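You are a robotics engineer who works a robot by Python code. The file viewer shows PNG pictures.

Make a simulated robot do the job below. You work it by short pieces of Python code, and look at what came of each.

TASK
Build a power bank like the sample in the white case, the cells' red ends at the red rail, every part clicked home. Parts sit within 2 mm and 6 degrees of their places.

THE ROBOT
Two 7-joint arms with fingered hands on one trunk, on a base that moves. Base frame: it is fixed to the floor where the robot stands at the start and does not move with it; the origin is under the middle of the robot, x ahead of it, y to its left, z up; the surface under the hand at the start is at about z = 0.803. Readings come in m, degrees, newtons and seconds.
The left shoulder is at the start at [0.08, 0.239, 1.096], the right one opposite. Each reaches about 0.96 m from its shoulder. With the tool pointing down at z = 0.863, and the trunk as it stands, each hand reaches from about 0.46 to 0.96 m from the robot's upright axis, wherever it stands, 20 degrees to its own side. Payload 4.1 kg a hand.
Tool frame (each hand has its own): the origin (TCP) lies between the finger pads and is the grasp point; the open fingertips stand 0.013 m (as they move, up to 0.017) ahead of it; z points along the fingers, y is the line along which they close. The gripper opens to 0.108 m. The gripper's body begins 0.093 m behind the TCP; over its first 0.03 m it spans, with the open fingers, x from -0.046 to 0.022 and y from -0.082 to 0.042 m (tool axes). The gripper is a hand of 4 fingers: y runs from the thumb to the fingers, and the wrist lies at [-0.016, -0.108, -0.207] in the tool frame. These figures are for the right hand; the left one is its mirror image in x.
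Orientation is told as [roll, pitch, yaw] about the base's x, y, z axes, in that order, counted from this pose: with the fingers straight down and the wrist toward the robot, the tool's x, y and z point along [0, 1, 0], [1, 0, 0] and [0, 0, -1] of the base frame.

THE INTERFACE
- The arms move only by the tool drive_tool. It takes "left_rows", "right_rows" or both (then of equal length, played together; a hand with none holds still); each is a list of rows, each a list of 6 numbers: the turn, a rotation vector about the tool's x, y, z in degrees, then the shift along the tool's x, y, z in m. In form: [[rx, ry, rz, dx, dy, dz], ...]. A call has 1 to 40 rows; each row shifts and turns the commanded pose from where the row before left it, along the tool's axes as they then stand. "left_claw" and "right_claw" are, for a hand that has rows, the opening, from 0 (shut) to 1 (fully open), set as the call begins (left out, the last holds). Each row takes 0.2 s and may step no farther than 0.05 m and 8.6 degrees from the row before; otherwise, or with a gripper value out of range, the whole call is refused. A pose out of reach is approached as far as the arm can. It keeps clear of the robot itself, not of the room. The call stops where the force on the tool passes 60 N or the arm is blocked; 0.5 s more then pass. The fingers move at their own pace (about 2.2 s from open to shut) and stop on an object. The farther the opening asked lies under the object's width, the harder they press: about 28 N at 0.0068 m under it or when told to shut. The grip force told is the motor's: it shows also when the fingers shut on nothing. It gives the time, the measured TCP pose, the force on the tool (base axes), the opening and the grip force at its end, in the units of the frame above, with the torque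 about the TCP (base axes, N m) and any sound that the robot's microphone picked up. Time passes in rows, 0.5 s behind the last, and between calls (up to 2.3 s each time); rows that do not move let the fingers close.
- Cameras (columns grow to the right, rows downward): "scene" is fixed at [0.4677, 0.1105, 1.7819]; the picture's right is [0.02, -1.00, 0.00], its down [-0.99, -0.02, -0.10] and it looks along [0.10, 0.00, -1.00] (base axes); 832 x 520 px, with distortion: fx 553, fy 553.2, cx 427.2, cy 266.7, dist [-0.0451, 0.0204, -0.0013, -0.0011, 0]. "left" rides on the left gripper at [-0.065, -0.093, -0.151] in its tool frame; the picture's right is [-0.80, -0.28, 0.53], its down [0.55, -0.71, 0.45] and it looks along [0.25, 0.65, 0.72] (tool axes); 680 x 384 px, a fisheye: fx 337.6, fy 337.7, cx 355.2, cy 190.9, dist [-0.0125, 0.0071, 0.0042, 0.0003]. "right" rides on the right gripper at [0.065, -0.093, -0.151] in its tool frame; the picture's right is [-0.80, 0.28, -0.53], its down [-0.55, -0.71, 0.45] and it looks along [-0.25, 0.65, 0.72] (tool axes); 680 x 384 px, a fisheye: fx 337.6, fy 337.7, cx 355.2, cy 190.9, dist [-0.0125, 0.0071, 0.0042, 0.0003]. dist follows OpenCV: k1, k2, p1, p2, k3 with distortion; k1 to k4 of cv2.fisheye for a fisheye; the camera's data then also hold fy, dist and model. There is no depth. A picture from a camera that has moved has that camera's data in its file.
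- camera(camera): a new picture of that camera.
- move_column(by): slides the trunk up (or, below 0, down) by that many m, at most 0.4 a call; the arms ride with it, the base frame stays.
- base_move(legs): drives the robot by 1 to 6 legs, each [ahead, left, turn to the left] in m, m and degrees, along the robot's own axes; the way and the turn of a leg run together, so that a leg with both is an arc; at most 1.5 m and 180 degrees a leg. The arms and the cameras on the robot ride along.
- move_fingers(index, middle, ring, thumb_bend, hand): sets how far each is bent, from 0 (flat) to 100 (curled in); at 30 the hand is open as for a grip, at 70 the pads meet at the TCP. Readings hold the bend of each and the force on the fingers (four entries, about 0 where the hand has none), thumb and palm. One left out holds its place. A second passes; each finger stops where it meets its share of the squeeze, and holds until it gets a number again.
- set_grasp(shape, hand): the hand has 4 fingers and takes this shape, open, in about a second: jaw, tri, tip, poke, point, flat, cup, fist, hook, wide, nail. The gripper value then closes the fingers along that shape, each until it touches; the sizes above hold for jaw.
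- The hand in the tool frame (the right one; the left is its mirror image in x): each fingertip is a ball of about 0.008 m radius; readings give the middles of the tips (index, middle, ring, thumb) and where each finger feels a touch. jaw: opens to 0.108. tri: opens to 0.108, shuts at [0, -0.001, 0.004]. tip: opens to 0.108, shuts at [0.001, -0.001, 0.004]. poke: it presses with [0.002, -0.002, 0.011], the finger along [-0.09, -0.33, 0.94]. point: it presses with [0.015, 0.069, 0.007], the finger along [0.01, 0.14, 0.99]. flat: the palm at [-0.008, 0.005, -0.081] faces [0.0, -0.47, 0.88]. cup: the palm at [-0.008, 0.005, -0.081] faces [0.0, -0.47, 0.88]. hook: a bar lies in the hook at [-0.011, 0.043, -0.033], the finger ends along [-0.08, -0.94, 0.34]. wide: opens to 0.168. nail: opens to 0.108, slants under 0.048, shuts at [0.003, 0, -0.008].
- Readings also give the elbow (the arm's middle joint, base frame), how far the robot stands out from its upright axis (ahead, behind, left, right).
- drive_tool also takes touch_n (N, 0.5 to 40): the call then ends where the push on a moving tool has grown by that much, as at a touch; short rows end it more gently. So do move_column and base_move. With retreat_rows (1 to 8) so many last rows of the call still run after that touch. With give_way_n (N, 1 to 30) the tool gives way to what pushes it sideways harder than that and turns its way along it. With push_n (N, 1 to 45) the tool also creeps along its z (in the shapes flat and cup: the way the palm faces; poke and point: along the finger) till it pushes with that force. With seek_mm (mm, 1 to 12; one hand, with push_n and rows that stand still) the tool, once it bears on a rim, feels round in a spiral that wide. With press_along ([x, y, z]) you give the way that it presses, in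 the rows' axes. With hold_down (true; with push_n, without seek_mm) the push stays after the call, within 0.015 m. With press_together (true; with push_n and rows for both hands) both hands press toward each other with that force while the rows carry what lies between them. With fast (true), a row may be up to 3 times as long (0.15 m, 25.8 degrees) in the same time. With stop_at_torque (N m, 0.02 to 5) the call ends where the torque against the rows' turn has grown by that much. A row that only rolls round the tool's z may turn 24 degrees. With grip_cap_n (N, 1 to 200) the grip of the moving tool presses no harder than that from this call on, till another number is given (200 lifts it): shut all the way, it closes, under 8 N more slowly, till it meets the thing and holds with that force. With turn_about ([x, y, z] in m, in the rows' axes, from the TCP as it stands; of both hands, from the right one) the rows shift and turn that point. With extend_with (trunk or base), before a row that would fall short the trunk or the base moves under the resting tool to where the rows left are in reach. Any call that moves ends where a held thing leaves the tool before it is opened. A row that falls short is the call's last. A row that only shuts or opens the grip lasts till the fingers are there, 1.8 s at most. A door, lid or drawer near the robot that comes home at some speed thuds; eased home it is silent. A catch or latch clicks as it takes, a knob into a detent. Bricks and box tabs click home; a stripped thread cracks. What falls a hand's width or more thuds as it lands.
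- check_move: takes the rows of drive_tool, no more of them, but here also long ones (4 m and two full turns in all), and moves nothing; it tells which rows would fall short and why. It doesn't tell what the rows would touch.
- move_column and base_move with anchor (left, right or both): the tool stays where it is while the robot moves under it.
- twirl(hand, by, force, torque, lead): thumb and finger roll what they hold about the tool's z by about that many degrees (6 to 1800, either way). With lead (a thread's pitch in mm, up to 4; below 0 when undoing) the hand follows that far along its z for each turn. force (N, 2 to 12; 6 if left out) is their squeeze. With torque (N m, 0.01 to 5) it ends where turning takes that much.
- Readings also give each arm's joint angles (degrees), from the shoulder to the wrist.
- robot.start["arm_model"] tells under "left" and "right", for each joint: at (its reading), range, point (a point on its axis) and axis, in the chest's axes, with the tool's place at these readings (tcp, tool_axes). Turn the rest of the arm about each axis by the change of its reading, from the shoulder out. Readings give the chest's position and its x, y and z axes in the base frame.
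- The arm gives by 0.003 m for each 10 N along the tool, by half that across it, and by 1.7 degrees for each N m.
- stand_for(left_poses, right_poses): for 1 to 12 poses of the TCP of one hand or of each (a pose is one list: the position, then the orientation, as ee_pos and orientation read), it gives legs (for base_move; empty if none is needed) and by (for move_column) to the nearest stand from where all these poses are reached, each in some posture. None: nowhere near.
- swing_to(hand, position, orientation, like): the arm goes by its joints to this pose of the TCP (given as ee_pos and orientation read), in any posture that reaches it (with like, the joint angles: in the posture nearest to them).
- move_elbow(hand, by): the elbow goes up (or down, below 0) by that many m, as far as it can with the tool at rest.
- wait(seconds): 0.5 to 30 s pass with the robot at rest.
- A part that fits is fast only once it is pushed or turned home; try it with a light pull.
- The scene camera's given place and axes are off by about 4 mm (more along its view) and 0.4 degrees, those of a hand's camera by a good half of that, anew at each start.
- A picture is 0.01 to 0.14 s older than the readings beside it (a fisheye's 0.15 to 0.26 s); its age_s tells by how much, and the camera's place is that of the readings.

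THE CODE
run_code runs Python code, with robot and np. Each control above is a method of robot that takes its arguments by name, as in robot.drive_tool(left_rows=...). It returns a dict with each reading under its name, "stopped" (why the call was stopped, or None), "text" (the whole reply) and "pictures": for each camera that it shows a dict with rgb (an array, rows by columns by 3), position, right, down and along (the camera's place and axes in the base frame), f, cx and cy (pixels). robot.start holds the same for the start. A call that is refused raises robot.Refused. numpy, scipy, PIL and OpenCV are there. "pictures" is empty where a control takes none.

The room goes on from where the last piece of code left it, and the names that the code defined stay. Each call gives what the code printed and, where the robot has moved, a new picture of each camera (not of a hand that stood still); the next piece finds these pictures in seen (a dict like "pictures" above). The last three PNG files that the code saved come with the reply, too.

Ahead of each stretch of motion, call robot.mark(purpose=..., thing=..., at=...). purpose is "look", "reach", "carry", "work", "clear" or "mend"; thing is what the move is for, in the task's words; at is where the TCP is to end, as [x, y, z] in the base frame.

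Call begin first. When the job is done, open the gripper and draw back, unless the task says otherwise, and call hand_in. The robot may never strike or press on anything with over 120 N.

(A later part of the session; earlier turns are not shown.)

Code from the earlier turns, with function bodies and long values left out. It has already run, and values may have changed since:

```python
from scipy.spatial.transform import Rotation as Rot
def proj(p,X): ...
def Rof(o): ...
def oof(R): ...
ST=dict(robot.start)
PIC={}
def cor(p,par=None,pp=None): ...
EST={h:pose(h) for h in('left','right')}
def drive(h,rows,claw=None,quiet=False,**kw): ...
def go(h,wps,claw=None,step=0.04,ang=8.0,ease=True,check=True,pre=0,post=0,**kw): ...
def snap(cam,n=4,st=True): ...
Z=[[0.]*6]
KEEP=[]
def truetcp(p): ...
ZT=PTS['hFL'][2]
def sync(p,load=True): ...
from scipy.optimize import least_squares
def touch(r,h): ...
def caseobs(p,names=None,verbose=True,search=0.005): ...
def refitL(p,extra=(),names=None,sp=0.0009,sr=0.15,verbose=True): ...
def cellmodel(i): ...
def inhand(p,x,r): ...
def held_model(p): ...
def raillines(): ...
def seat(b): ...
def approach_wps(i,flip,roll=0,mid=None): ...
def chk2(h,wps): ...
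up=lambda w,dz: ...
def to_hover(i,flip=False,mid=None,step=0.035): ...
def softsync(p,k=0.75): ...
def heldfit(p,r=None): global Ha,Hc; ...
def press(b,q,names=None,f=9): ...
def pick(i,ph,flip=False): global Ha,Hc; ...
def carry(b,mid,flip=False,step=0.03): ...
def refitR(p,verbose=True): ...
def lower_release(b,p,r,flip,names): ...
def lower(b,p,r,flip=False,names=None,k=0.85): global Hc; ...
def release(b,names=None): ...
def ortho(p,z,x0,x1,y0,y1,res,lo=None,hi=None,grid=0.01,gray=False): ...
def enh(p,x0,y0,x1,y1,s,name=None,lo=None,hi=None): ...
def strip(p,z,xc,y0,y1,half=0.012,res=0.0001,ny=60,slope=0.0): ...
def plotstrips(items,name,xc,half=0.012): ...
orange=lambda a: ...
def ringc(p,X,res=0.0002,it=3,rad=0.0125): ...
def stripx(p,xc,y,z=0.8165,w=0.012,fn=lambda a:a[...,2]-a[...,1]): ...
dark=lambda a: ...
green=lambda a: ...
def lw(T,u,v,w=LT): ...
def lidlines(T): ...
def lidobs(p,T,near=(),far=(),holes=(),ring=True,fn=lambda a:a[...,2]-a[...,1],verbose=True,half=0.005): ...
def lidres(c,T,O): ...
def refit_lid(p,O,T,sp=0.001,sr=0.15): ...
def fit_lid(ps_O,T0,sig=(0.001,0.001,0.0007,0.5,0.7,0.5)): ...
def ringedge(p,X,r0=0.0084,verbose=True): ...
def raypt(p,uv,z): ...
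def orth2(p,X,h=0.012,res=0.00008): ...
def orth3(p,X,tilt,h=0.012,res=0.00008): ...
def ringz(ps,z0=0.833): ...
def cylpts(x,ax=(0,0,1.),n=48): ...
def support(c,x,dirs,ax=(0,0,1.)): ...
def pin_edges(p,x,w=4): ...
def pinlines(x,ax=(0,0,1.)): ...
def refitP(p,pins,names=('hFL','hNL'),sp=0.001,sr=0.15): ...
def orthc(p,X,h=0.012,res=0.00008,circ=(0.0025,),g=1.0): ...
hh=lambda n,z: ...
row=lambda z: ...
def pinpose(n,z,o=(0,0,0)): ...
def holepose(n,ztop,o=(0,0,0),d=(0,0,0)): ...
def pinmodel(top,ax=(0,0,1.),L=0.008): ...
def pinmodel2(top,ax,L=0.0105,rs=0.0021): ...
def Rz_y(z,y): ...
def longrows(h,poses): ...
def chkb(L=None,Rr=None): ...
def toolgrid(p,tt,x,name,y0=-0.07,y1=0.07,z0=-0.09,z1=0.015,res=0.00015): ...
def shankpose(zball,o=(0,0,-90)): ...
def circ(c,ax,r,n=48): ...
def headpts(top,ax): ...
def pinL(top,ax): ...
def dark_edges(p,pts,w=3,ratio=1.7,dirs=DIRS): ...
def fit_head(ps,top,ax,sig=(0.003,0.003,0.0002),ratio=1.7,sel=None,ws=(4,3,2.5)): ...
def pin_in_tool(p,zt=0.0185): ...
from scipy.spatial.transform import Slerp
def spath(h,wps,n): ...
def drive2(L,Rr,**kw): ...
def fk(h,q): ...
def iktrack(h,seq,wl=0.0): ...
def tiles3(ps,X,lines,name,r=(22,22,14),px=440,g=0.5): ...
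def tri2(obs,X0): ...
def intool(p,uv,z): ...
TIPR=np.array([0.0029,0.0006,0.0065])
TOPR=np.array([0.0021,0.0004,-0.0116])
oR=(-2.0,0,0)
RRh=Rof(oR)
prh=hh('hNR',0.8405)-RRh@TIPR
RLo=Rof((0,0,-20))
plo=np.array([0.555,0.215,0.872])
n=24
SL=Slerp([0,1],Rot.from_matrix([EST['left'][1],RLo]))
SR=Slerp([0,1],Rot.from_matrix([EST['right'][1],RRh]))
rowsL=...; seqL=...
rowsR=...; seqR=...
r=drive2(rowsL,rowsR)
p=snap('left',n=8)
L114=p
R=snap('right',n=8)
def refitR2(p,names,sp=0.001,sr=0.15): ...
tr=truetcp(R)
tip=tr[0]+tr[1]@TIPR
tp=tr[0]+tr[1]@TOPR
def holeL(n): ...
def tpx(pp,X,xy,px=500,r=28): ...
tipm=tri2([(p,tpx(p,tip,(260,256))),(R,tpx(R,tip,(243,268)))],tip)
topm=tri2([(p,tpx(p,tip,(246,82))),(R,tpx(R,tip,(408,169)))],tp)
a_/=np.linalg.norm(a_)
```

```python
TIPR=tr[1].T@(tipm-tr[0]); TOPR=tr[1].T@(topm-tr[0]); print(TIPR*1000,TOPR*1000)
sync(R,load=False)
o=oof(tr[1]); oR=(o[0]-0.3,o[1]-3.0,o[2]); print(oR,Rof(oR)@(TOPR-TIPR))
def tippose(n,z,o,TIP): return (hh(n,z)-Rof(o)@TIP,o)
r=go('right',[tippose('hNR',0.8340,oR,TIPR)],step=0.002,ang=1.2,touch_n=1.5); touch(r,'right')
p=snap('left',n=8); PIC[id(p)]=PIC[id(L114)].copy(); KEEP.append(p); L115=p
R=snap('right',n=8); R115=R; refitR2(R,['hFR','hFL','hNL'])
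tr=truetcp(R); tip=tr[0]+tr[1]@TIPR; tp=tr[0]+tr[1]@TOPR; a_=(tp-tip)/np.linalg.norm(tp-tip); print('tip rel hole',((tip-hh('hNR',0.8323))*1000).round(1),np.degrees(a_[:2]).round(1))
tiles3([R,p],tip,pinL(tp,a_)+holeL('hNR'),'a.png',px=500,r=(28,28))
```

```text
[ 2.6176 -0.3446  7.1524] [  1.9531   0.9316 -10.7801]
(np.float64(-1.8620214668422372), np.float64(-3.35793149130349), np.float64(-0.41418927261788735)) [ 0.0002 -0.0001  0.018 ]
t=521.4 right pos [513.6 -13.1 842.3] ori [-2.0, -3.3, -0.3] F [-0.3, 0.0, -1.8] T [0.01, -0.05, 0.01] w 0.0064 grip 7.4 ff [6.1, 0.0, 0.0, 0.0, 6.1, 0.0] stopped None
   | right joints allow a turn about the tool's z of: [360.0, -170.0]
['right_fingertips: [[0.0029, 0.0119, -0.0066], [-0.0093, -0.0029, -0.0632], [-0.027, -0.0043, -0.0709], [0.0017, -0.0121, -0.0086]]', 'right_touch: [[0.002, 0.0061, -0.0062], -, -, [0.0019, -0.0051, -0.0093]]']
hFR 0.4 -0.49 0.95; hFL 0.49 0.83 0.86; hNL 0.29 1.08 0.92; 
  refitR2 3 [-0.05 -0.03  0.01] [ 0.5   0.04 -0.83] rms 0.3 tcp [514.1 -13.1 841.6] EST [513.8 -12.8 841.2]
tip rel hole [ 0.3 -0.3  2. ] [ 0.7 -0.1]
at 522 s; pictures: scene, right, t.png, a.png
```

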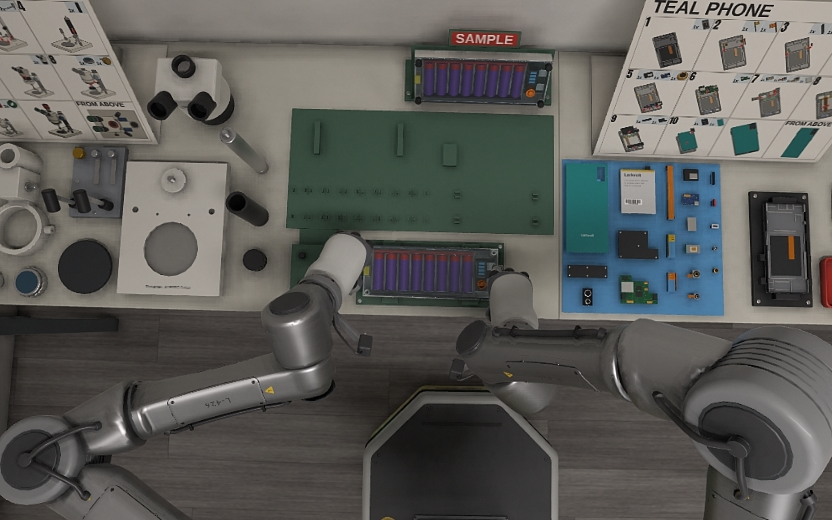

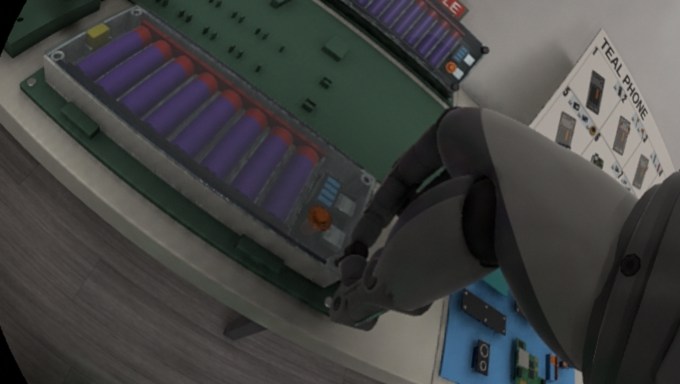

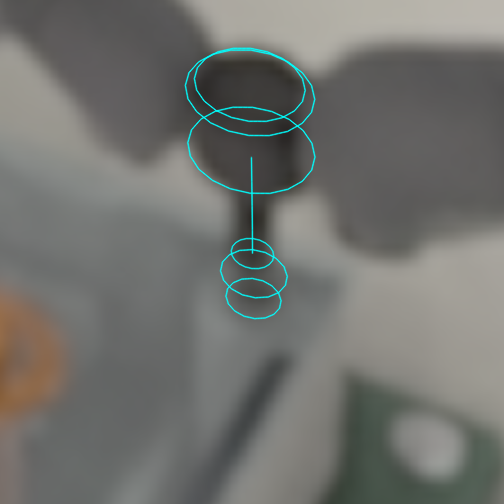

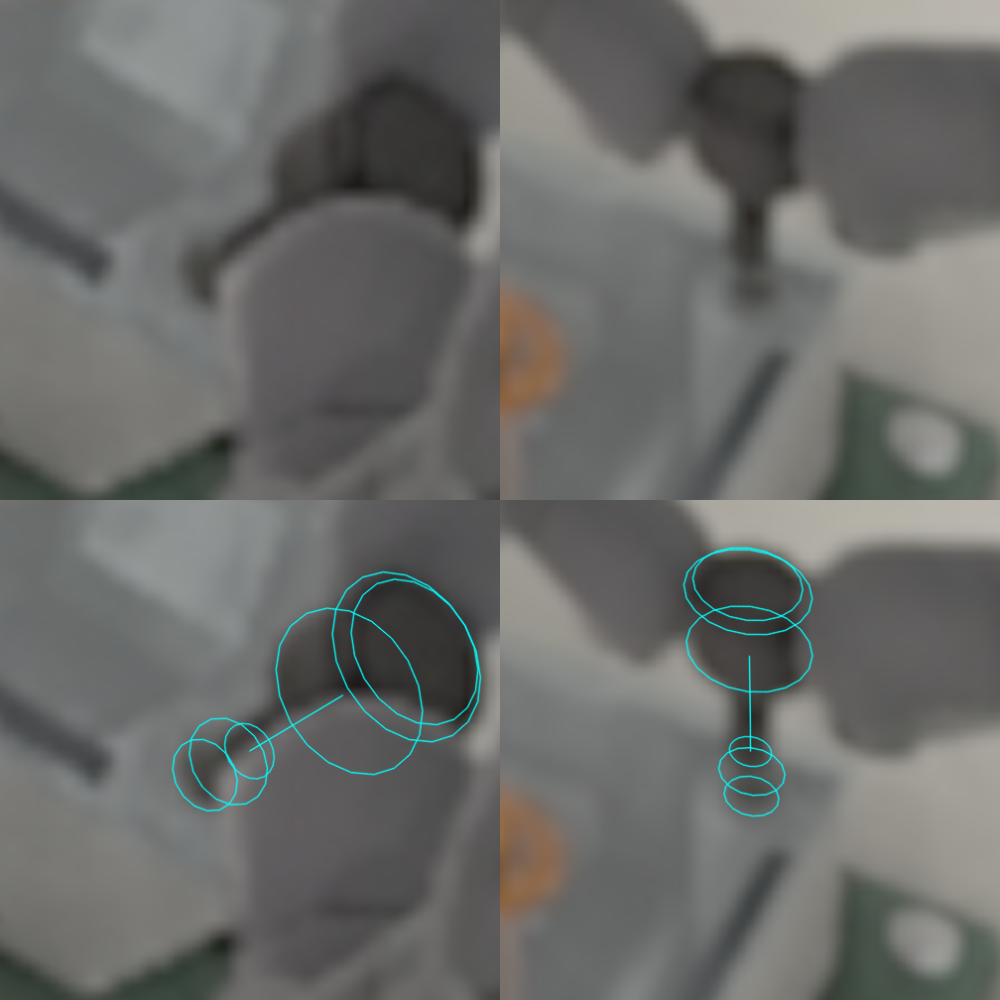

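```python
sync(R,load=False); p0,R0=EST['right']
r=go('right',[(p0+[-0.0002,0.0002,-0.002],oof(R0)),(p0+[-0.0002,0.0002,-0.0115],oof(R0))],step=0.0012,ease=False,touch_n=2.5); touch(r,'right')
p=snap('left',n=8); PIC[id(p)]=PIC[id(L114)].copy(); KEEP.append(p); L116=p
R=snap('right',n=8); R116=R; refitR2(R,['hFR','hFL','hNL'])
tr=truetcp(R); tip=tr[0]+tr[1]@TIPR; tp=tr[0]+tr[1]@TOPR; a_=(tp-tip)/np.linalg.norm(tp-tip); print('tip rel hole',((tip-hh('hNR',0.8323))*1000).round(1),np.degrees(a_[:2]).round(1))
tiles3([R,p],tip+[0,0,0.008],pinL(tp,a_)+holeL('hNR'),'a.png',px=500,r=(28,28))
```

```text
t=524.5 right pos [512.1 -13.1 835.8] ori [-2.0, -3.3, -0.3] F [-0.7, -0.1, 0.9] T [0.02, 0.02, 0.0] w 0.0067 grip 6.5 ff [6.1, 0.1, 0.1, 0.0, 6.2, 0.1] stopped stopped in row 8 (right hand): the force on the tool changed by as much as was asked; the commanded pose now lies on the row's line, as far along as the tool got
   | right joints allow a turn about the tool's z of: [360.0, -170.0]
   | stopped in row 8 (right hand): the force on the tool changed by as much as was asked; the commanded pose now lies on the row's line, as far along as the tool got
['right_fingertips: [[0.0029, 0.0119, -0.0066], [-0.0093, -0.0029, -0.0632], [-0.027, -0.0043, -0.0709], [0.0026, -0.013, -0.0094]]', 'right_touch: [[0.0025, 0.0063, -0.0065], -, -, [0.0012, -0.0056, -0.0089]]']
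hFR -1.42 -0.73 0.91; hFL -0.99 -0.22 0.92; hNL -1.25 0.07 0.89; 
  refitR2 3 [-0.06 -0.02  0.01] [ 1.58  0.54 -0.24] rms 0.32 tcp [513.9 -12.6 835.8] EST [512.1 -13.1 835.8]
tip rel hole [ 0.   0.2 -3.8] [ 0.7 -0.1]
at 526 s; pictures: scene, right, t.png, a.png
```

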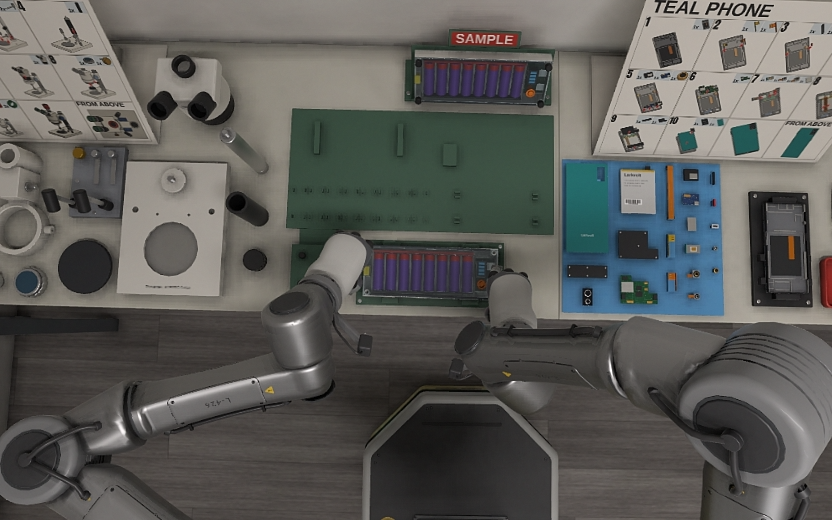

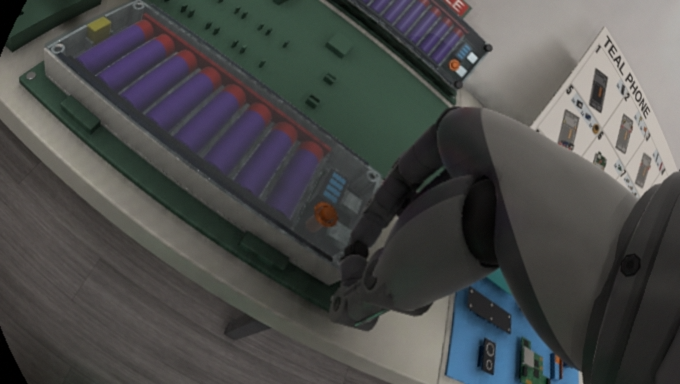

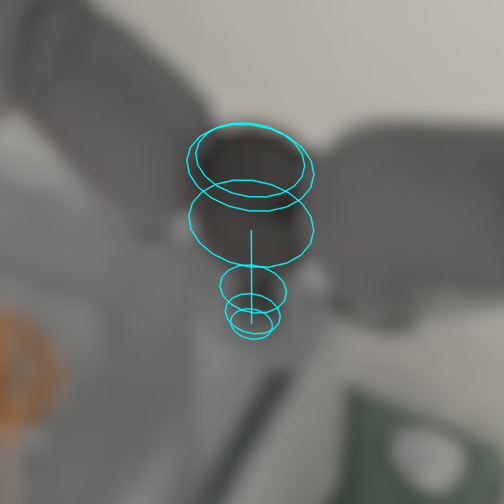

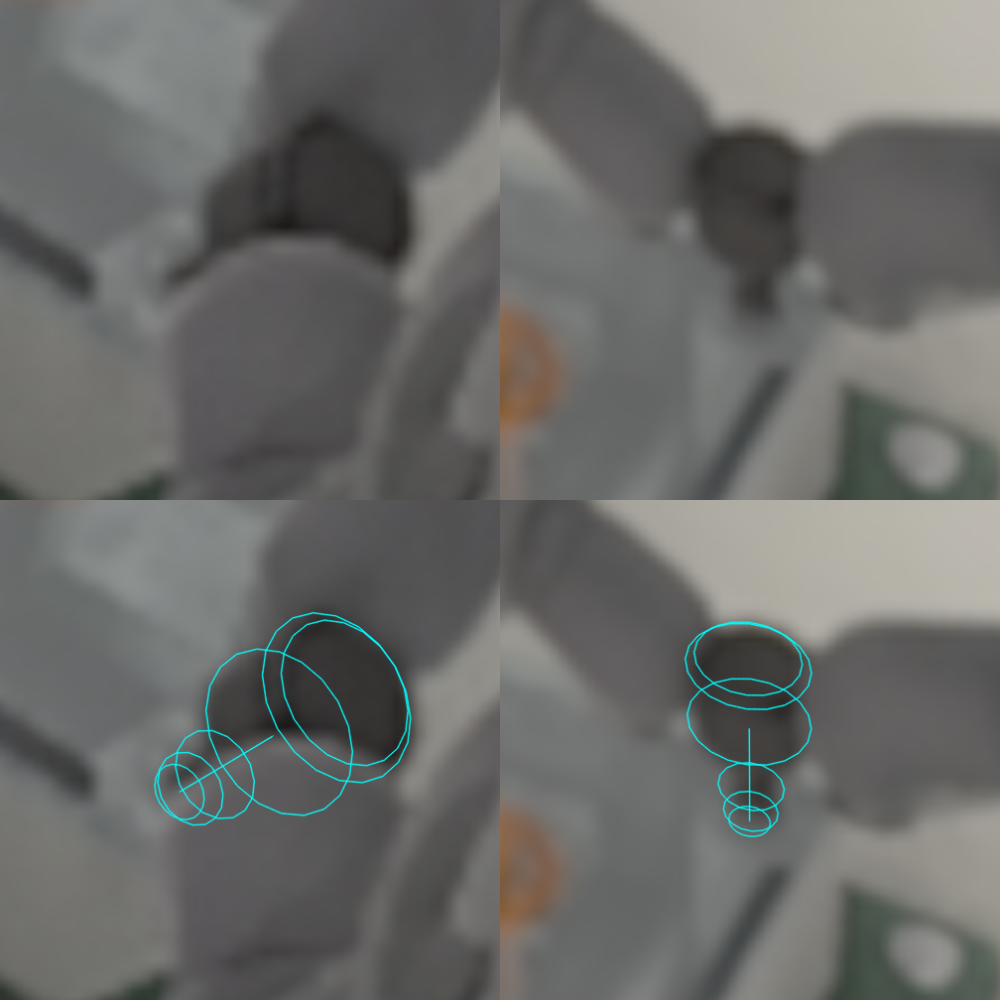

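```python
robot.mark(purpose='work',thing='pin',at=[0.5139,-0.0126,0.832])
sync(R,load=False); p0,R0=EST['right']
r=go('right',[(p0+[0,0,-0.004],oof(R0))],step=0.001,ease=False,touch_n=5); touch(r,'right')
p=snap('left',n=8); PIC[id(p)]=PIC[id(L114)].copy(); KEEP.append(p); L117=p
R=snap('right',n=8); R117=R; refitR2(R,['hFR','hFL','hNL']); print(ST['right_mean force'] if 'right_mean force' in ST else '')
tr=truetcp(R); tip=tr[0]+tr[1]@TIPR; tp=tr[0]+tr[1]@TOPR; a_=(tp-tip)/np.linalg.norm(tp-tip); print('tip rel hole',((tip-hh('hNR',0.8323))*1000).round(1),np.degrees(a_[:2]).round(1))
tiles3([R,p],hh('hNR',0.8365),pinL(tp,a_)+holeL('hNR'),'a.png',px=500,r=(28,28))
```

```text
t=527.0 right pos [513.9 -13.5 832.2] ori [-2.1, -3.4, -0.3] F [-1.0, 0.6, 2.2] T [0.02, 0.01, 0.0] w 0.0074 grip 7.1 ff [7.2, 0.0, 0.0, 0.0, 7.6, 0.0] stopped None
   | right joints allow a turn about the tool's z of: [360.0, -170.0]
['right_fingertips: [[0.0028, 0.0106, -0.0082], [-0.0093, -0.0029, -0.0632], [-0.027, -0.0043, -0.0709], [0.0026, -0.013, -0.0094]]', 'right_touch: [[0.0026, 0.006, -0.0069], -, -, [0.0009, -0.0063, -0.008]]']
hFR -0.21 -1.15 0.89; hNL -0.17 -0.69 0.87; 
  refitR2 2 [-0.01  0.    0.03] [ 0.45  0.95 -0.2 ] rms 0.15 tcp [514.4 -12.5 831.9] EST [513.9 -12.6 831.8]
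[-0.44, -0.03, 2.29]
tip rel hole [ 0.5  0.2 -7.7] [ 0.6 -0. ]
at 528 s; pictures: scene, right, t.png, a.png
```

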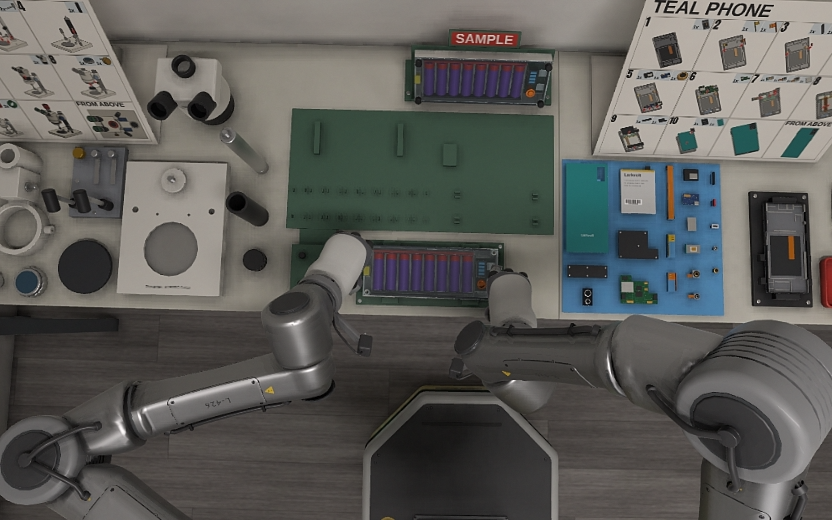

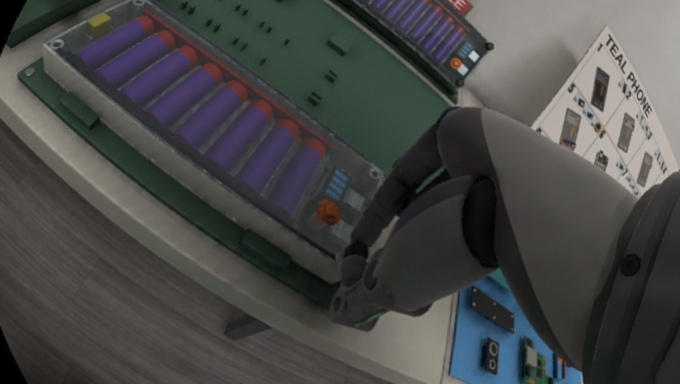

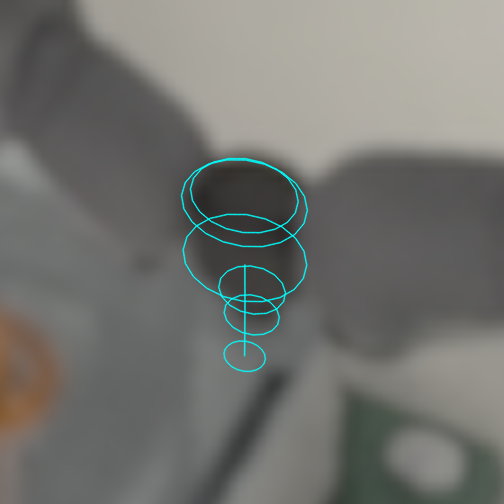

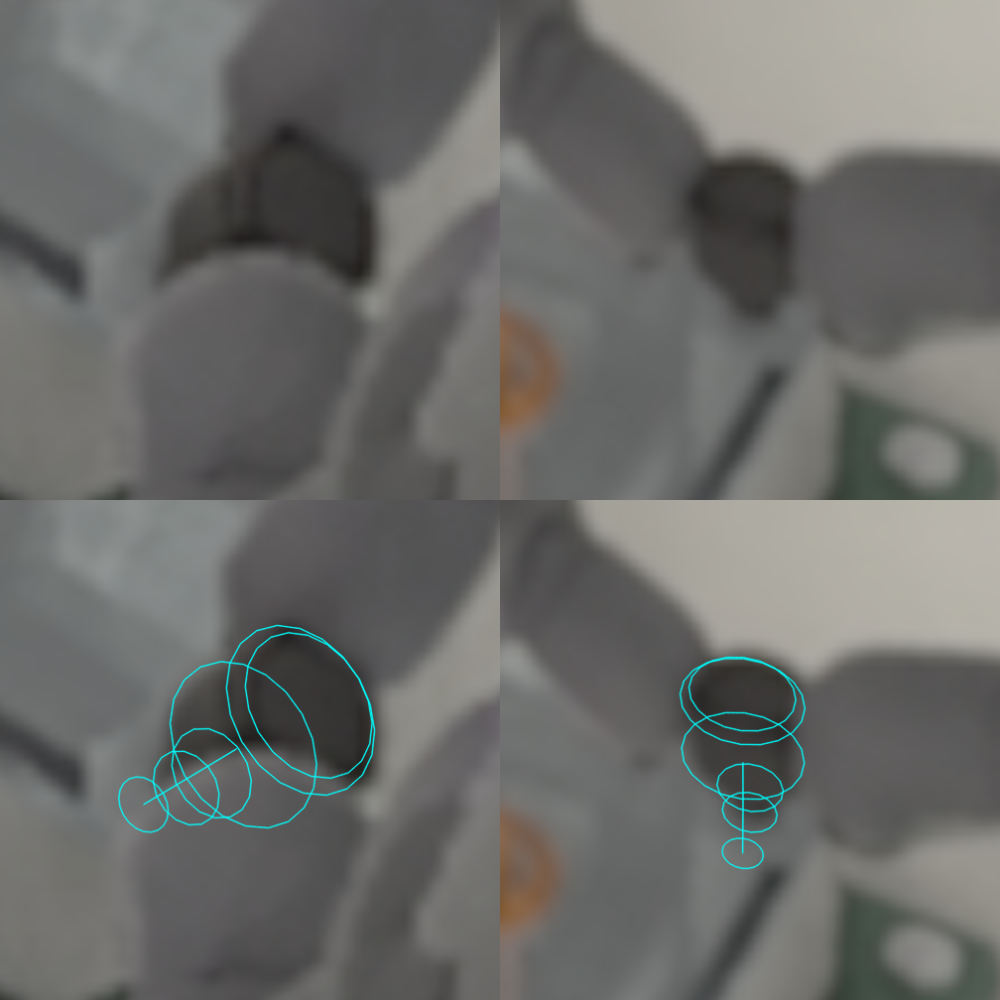

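```python
sync(R,load=False); p0,R0=EST['right']; o0=oof(R0)
r=go('right',[(p0+[0,0,0.001],o0),(p0+[-0.0004,0,0.015],o0)],claw=0.13,step=0.005,pre=2)
p=snap('left',n=6); PIC[id(p)]=PIC[id(L114)].copy(); KEEP.append(p); L118=p
R=snap('right',n=6); R118=R; refitR2(R,['hFR','hFL','hNL'])
tiles3([R,p],hh('hNR',0.8365),pinL(hh('hNR',0.8403),(0,0,1.)),'a.png',px=500,r=(28,28))
```

```text
t=530.3 right pos [513.5 -12.8 845.6] ori [-2.1, -3.3, -0.4] F [0.3, 0.1, 1.1] T [0.02, -0.03, 0.0] w 0.0141 grip 0.1 ff [0.0, 0.1, 0.0, 0.1, 0.0, 0.0] stopped None
   | right joints allow a turn about the tool's z of: [360.0, -170.0]
hFR -1.42 0.66 0.88; hFL -1.09 -0.53 0.92; hNL -0.51 -0.28 0.93; 
  refitR2 3 [-0.03 -0.05  0.05] [ 0.32 -0.32  0.79] rms 0.23 tcp [513.8 -13.1 846.4] EST [514.  -12.5 846.9]
at 531 s; pictures: scene, right, t.png, a.png
```

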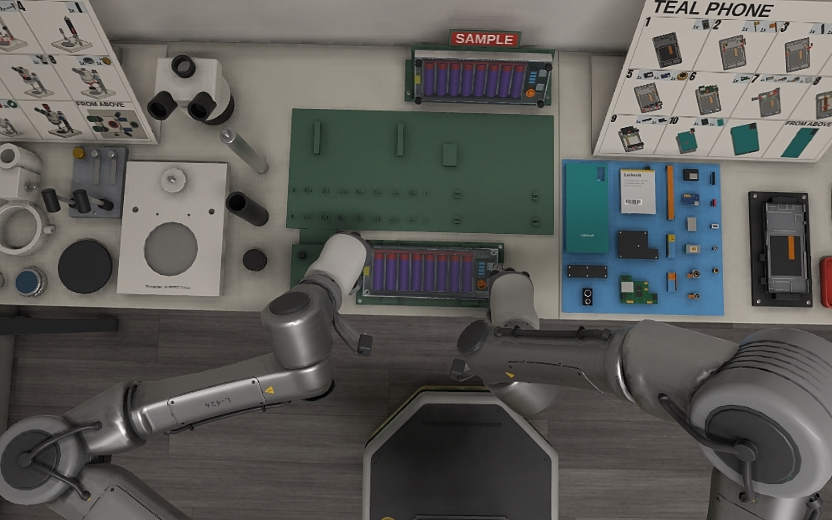

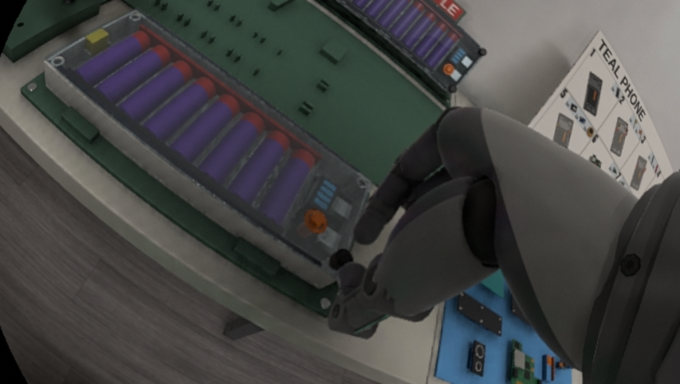

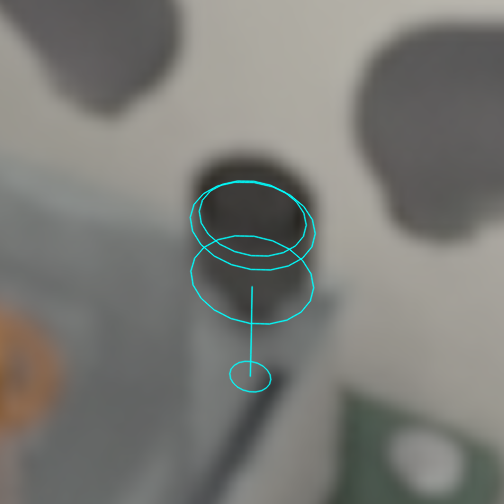

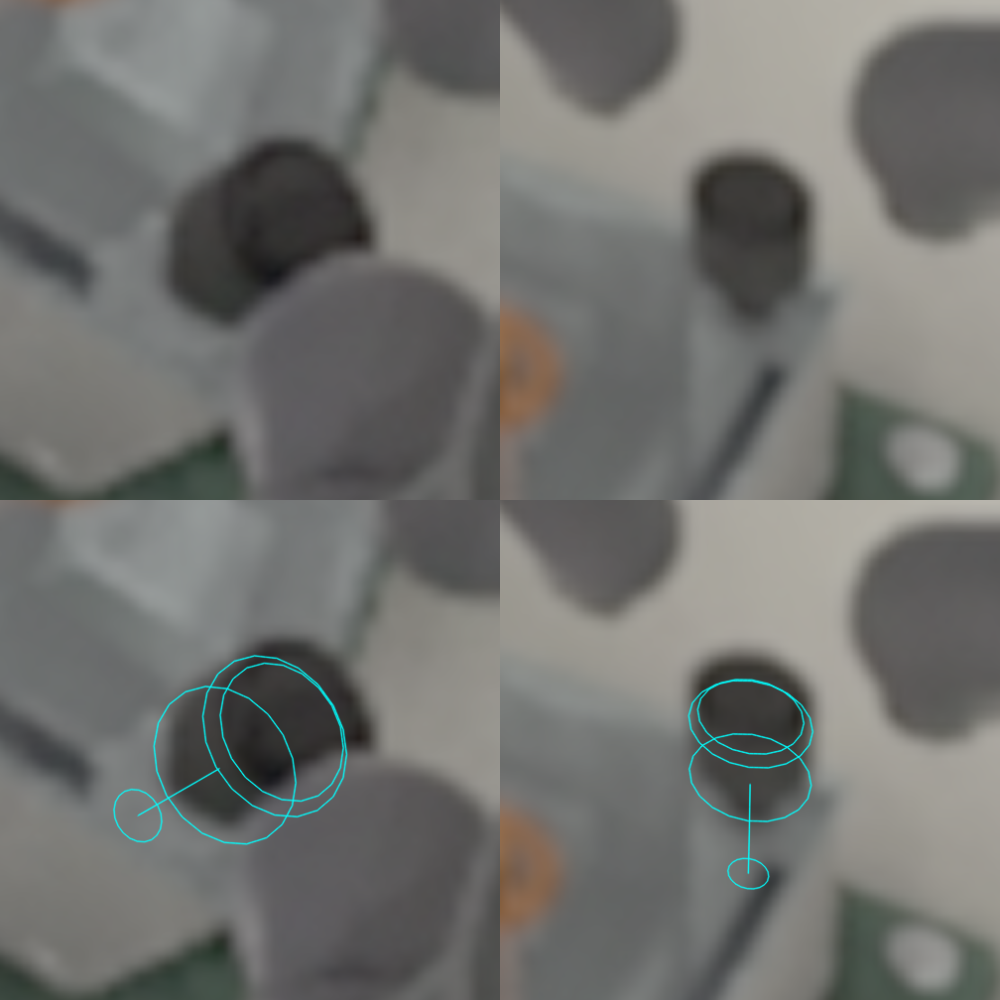

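```python
print(EST)
pL=snap('left',1); pR=snap('right',1); pS=snap('scene',1)
from PIL import Image
Image.fromarray(pL['rgb']).save('a.png');Image.fromarray(pR['rgb']).save('b.png');Image.fromarray(pS['rgb']).save('c.png')
```

```text
{'left': (array([0.555, 0.215, 0.872]), array([[ 0.342 ,  0.9397,  0.    ],
       [ 0.9397, -0.342 ,  0.    ],
       [ 0.    ,  0.    , -1.    ]])), 'right': (array([ 0.514 , -0.0125,  0.8469]), array([[ 0.0088,  0.9981,  0.0607],
       [ 0.9993, -0.0065, -0.0372],
       [-0.0368,  0.061 , -0.9975]]))}
at 533 s; pictures: scene, a.png, b.png, c.png
```

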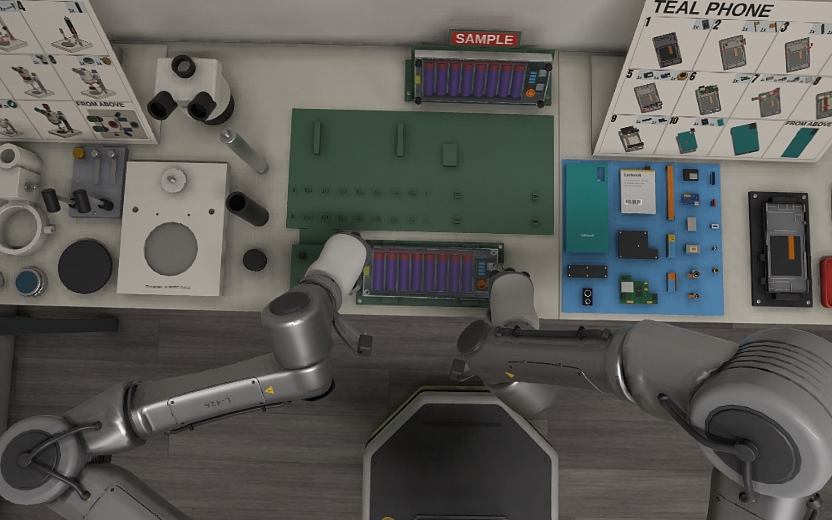

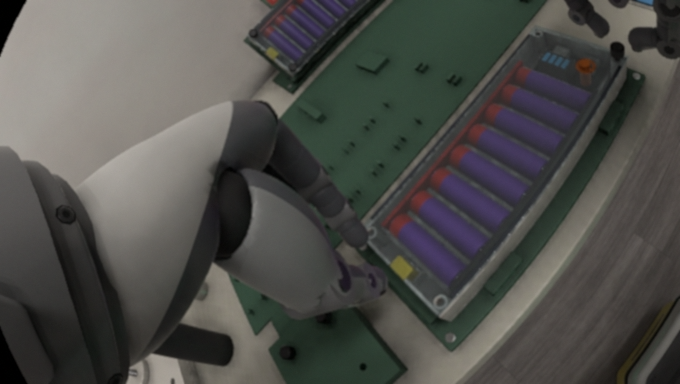

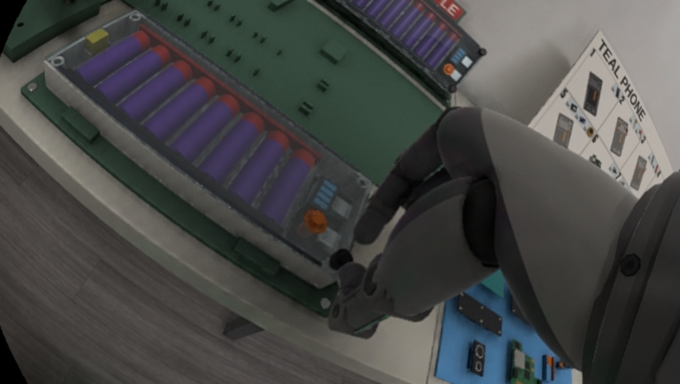

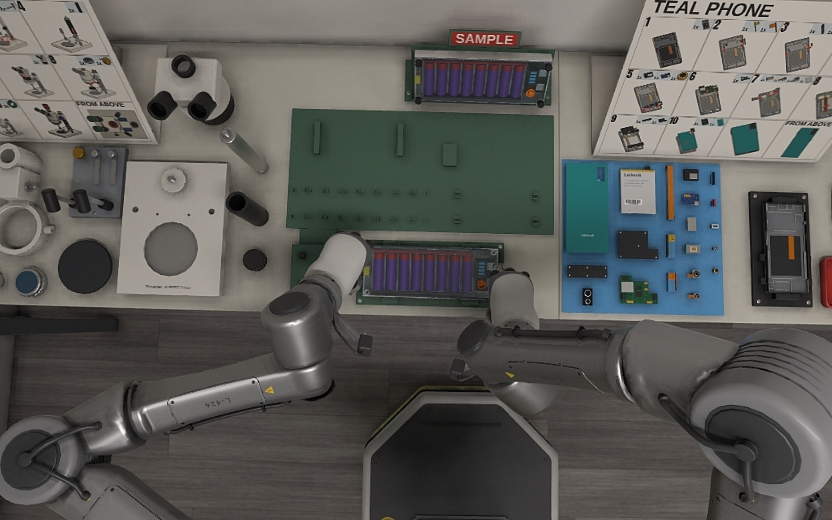

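```python
robot.mark(purpose='work',thing='pin in the near right hole',at=[0.514,-0.0125,0.840])
r=drive('right',Z*3,claw=0,grip_cap_n=8); touch(r,'right')
pL=snap('left',3); PIC[id(pL)]=PIC[id(L114)].copy(); KEEP.append(pL)
pR=snap('right',3); PIC[id(pR)]=np.zeros(6); KEEP.append(pR)
X=hh('hNR',0.842)
tiles3([pL,pR],X,pinL(hh('hNR',0.843),(0,0,1.)),'a.png',r=(30,45),px=500)
print(r['text'])
```

```text
t=534.4 right pos [513.5 -12.8 845.6] ori [-2.1, -3.3, -0.4] F [0.0, -0.5, 0.8] T [-0.01, -0.01, -0.02] w 0.0 grip 7.8 ff [0.0, 0.1, 0.0, 0.2, 0.0, 0.1] stopped None
   | right joints allow a turn about the tool's z of: [360.0, -170.0]
['right_fingertips: [[0.0029, 0.0052, -0.0087], [-0.0087, -0.0039, -0.0568], [-0.0269, -0.0077, -0.066], [0.0034, -0.0056, -0.0096]]']
time: 534.4
left_ee_pos: [0.554, 0.2163, 0.8713]
left_orientation: [-0.2, 0.2, -19.7]
left_ft_force: [0.3, 0.5, -0.1]
left_mean force: [0.06, -0.04, -0.26]
left_torque: [-0.02, 0.0, 0.0]
left_width: 0.0115
left_grip_force: 0.1
left_shape: tip
left_bend: [63.0, 93.0, 95.0, 66.0]
left_finger forces: [0.0, 0.0, 0.0, 0.0, 0.0, 0.0]
left_fingertips: [[0.0006, 0.0159, 0.0047], [0.0098, -0.0043, -0.0507], [0.0266, -0.007, -0.0607], [-0.0003, -0.0161, 0.0034]]
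left_joint angles: [55.1, 74.4, -62.4, 137.9, 47.3, -65.5, 63.9]
left_elbow: [0.2832, 0.5638, 1.0812]
right_ee_pos: [0.5135, -0.0128, 0.8456]
right_orientation: [-2.1, -3.3, -0.4]
right_ft_force: [0.0, -0.5, 0.8]
right_mean force: [0.01, 0.11, -0.16]
right_torque: [-0.01, -0.01, -0.02]
right_width: 0.0
right_grip_force: 7.8
right_shape: nail
right_bend: [74.0, 97.0, 99.0, 30.0]
right_finger forces: [0.0, 0.1, 0.0, 0.2, 0.0, 0.1]
right_fingertips: [[0.0029, 0.0052, -0.0087], [-0.0087, -0.0039, -0.0568], [-0.0269, -0.0077, -0.066], [0.0034, -0.0056, -0.0096]]
right_joint angles: [128.5, 22.4, -124.4, 117.9, -117.7, 51.8, -46.9]
right_elbow: [0.3977, -0.1732, 1.3478]
right joints allow a turn about the tool's z of: [360.0, -170.0]
trunk travel left (down, up): [-0.603, 0.337]
robot x, y, heading: [-0.0004, -0.0036, 0.0]
stands out: [0.606, 0.289, 0.634, 0.302]
chest position: [0.0052, 0.0017, 1.0969]
chest axes: [[1.0, 0.0, -0.0038], [0.0, 1.0, -0.0016], [0.0038, 0.0016, 1.0]]
at 535 s; pictures: scene, right, t.png, a.png
```

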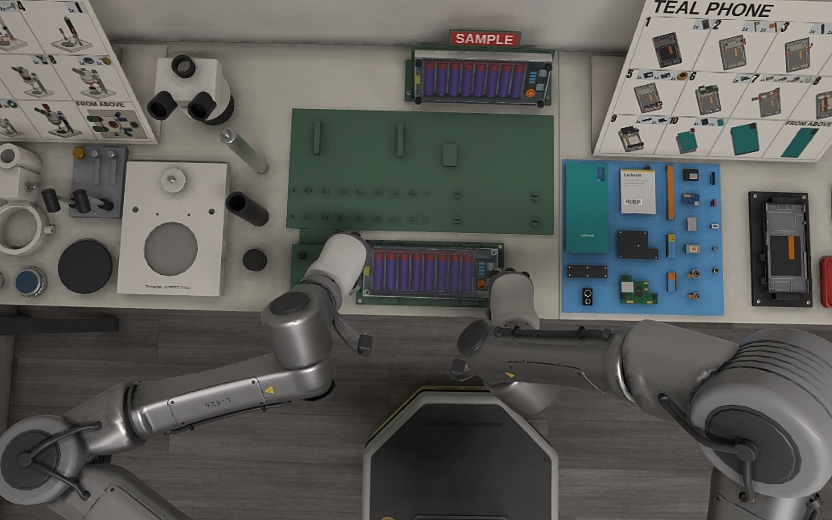

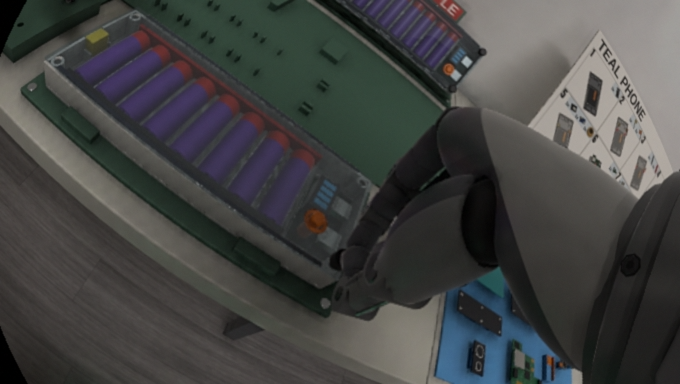

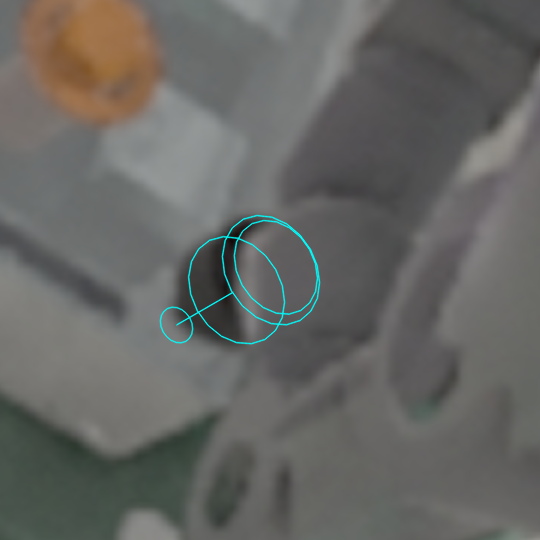

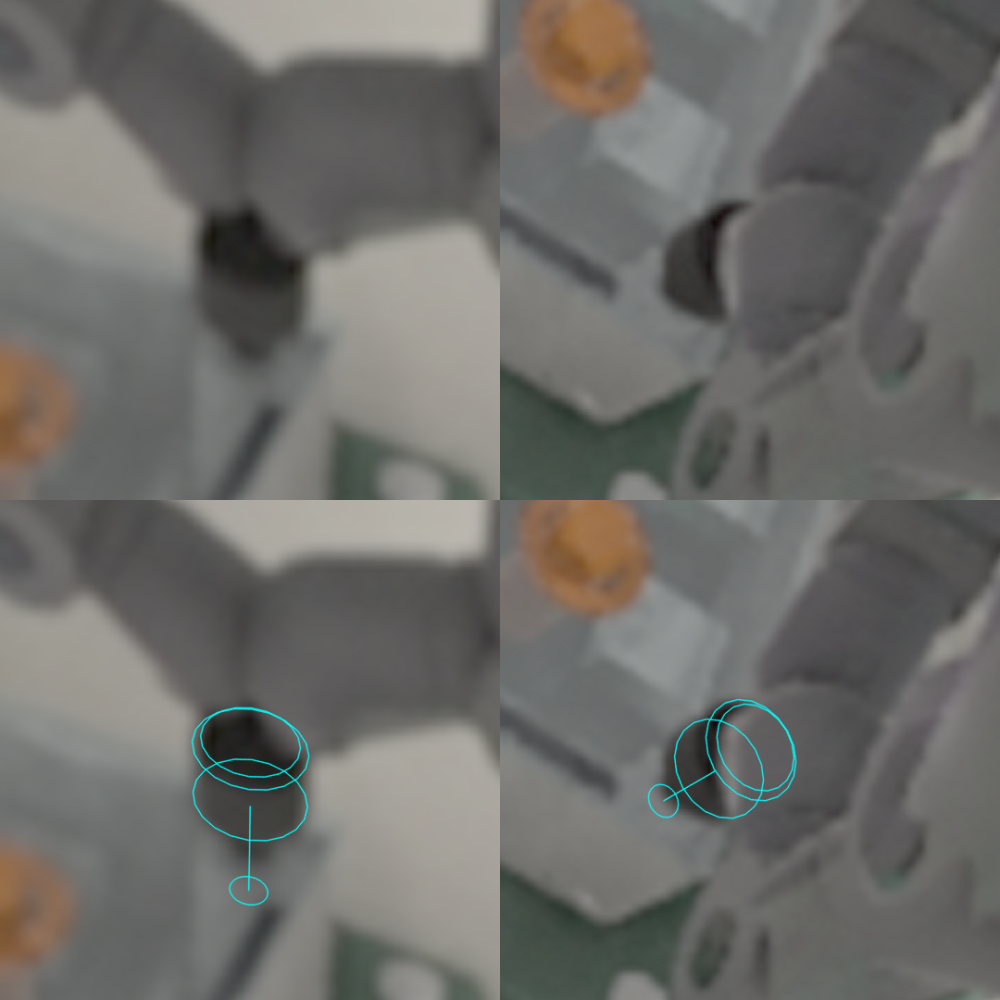

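```python
def downrows(h,n,d):
    R=EST[h][1]; v=R.T@np.array([0,0,-d]); return [[0,0,0,*map(float,v)]]*n
r=drive('right',downrows('right',9,0.0013),touch_n=18); touch(r,'right')
print([l for l in r['text'].split('\n') if 'heard' in l or 'stop' in l])
pL=snap('left',3); PIC[id(pL)]=PIC[id(L114)].copy(); KEEP.append(pL)
pR=snap('right',3); PIC[id(pR)]=np.zeros(6); KEEP.append(pR)
tiles3([pL,pR],X,pinL(hh('hNR',0.8403),(0,0,1.)),'a.png',r=(30,45),px=500)
```

```text
t=537.4 right pos [514.5 -12.9 841.3] ori [-2.0, -3.7, -0.3] F [0.3, -0.7, 10.9] T [0.09, -0.01, -0.04] w 0.0 grip 7.7 ff [0.0, 0.1, 0.0, 0.0, 0.0, 0.0] stopped None
   | right joints allow a turn about the tool's z of: [360.0, -170.0]
   | heard: snap
['right_fingertips: [[0.0037, 0.0051, -0.0095], [-0.0088, -0.0019, -0.0642], [-0.0272, -0.0045, -0.071], [0.0034, -0.0056, -0.0096]]', 'heard: snap']
['heard: snap']
at 538 s; pictures: scene, right, t.png, a.png
```

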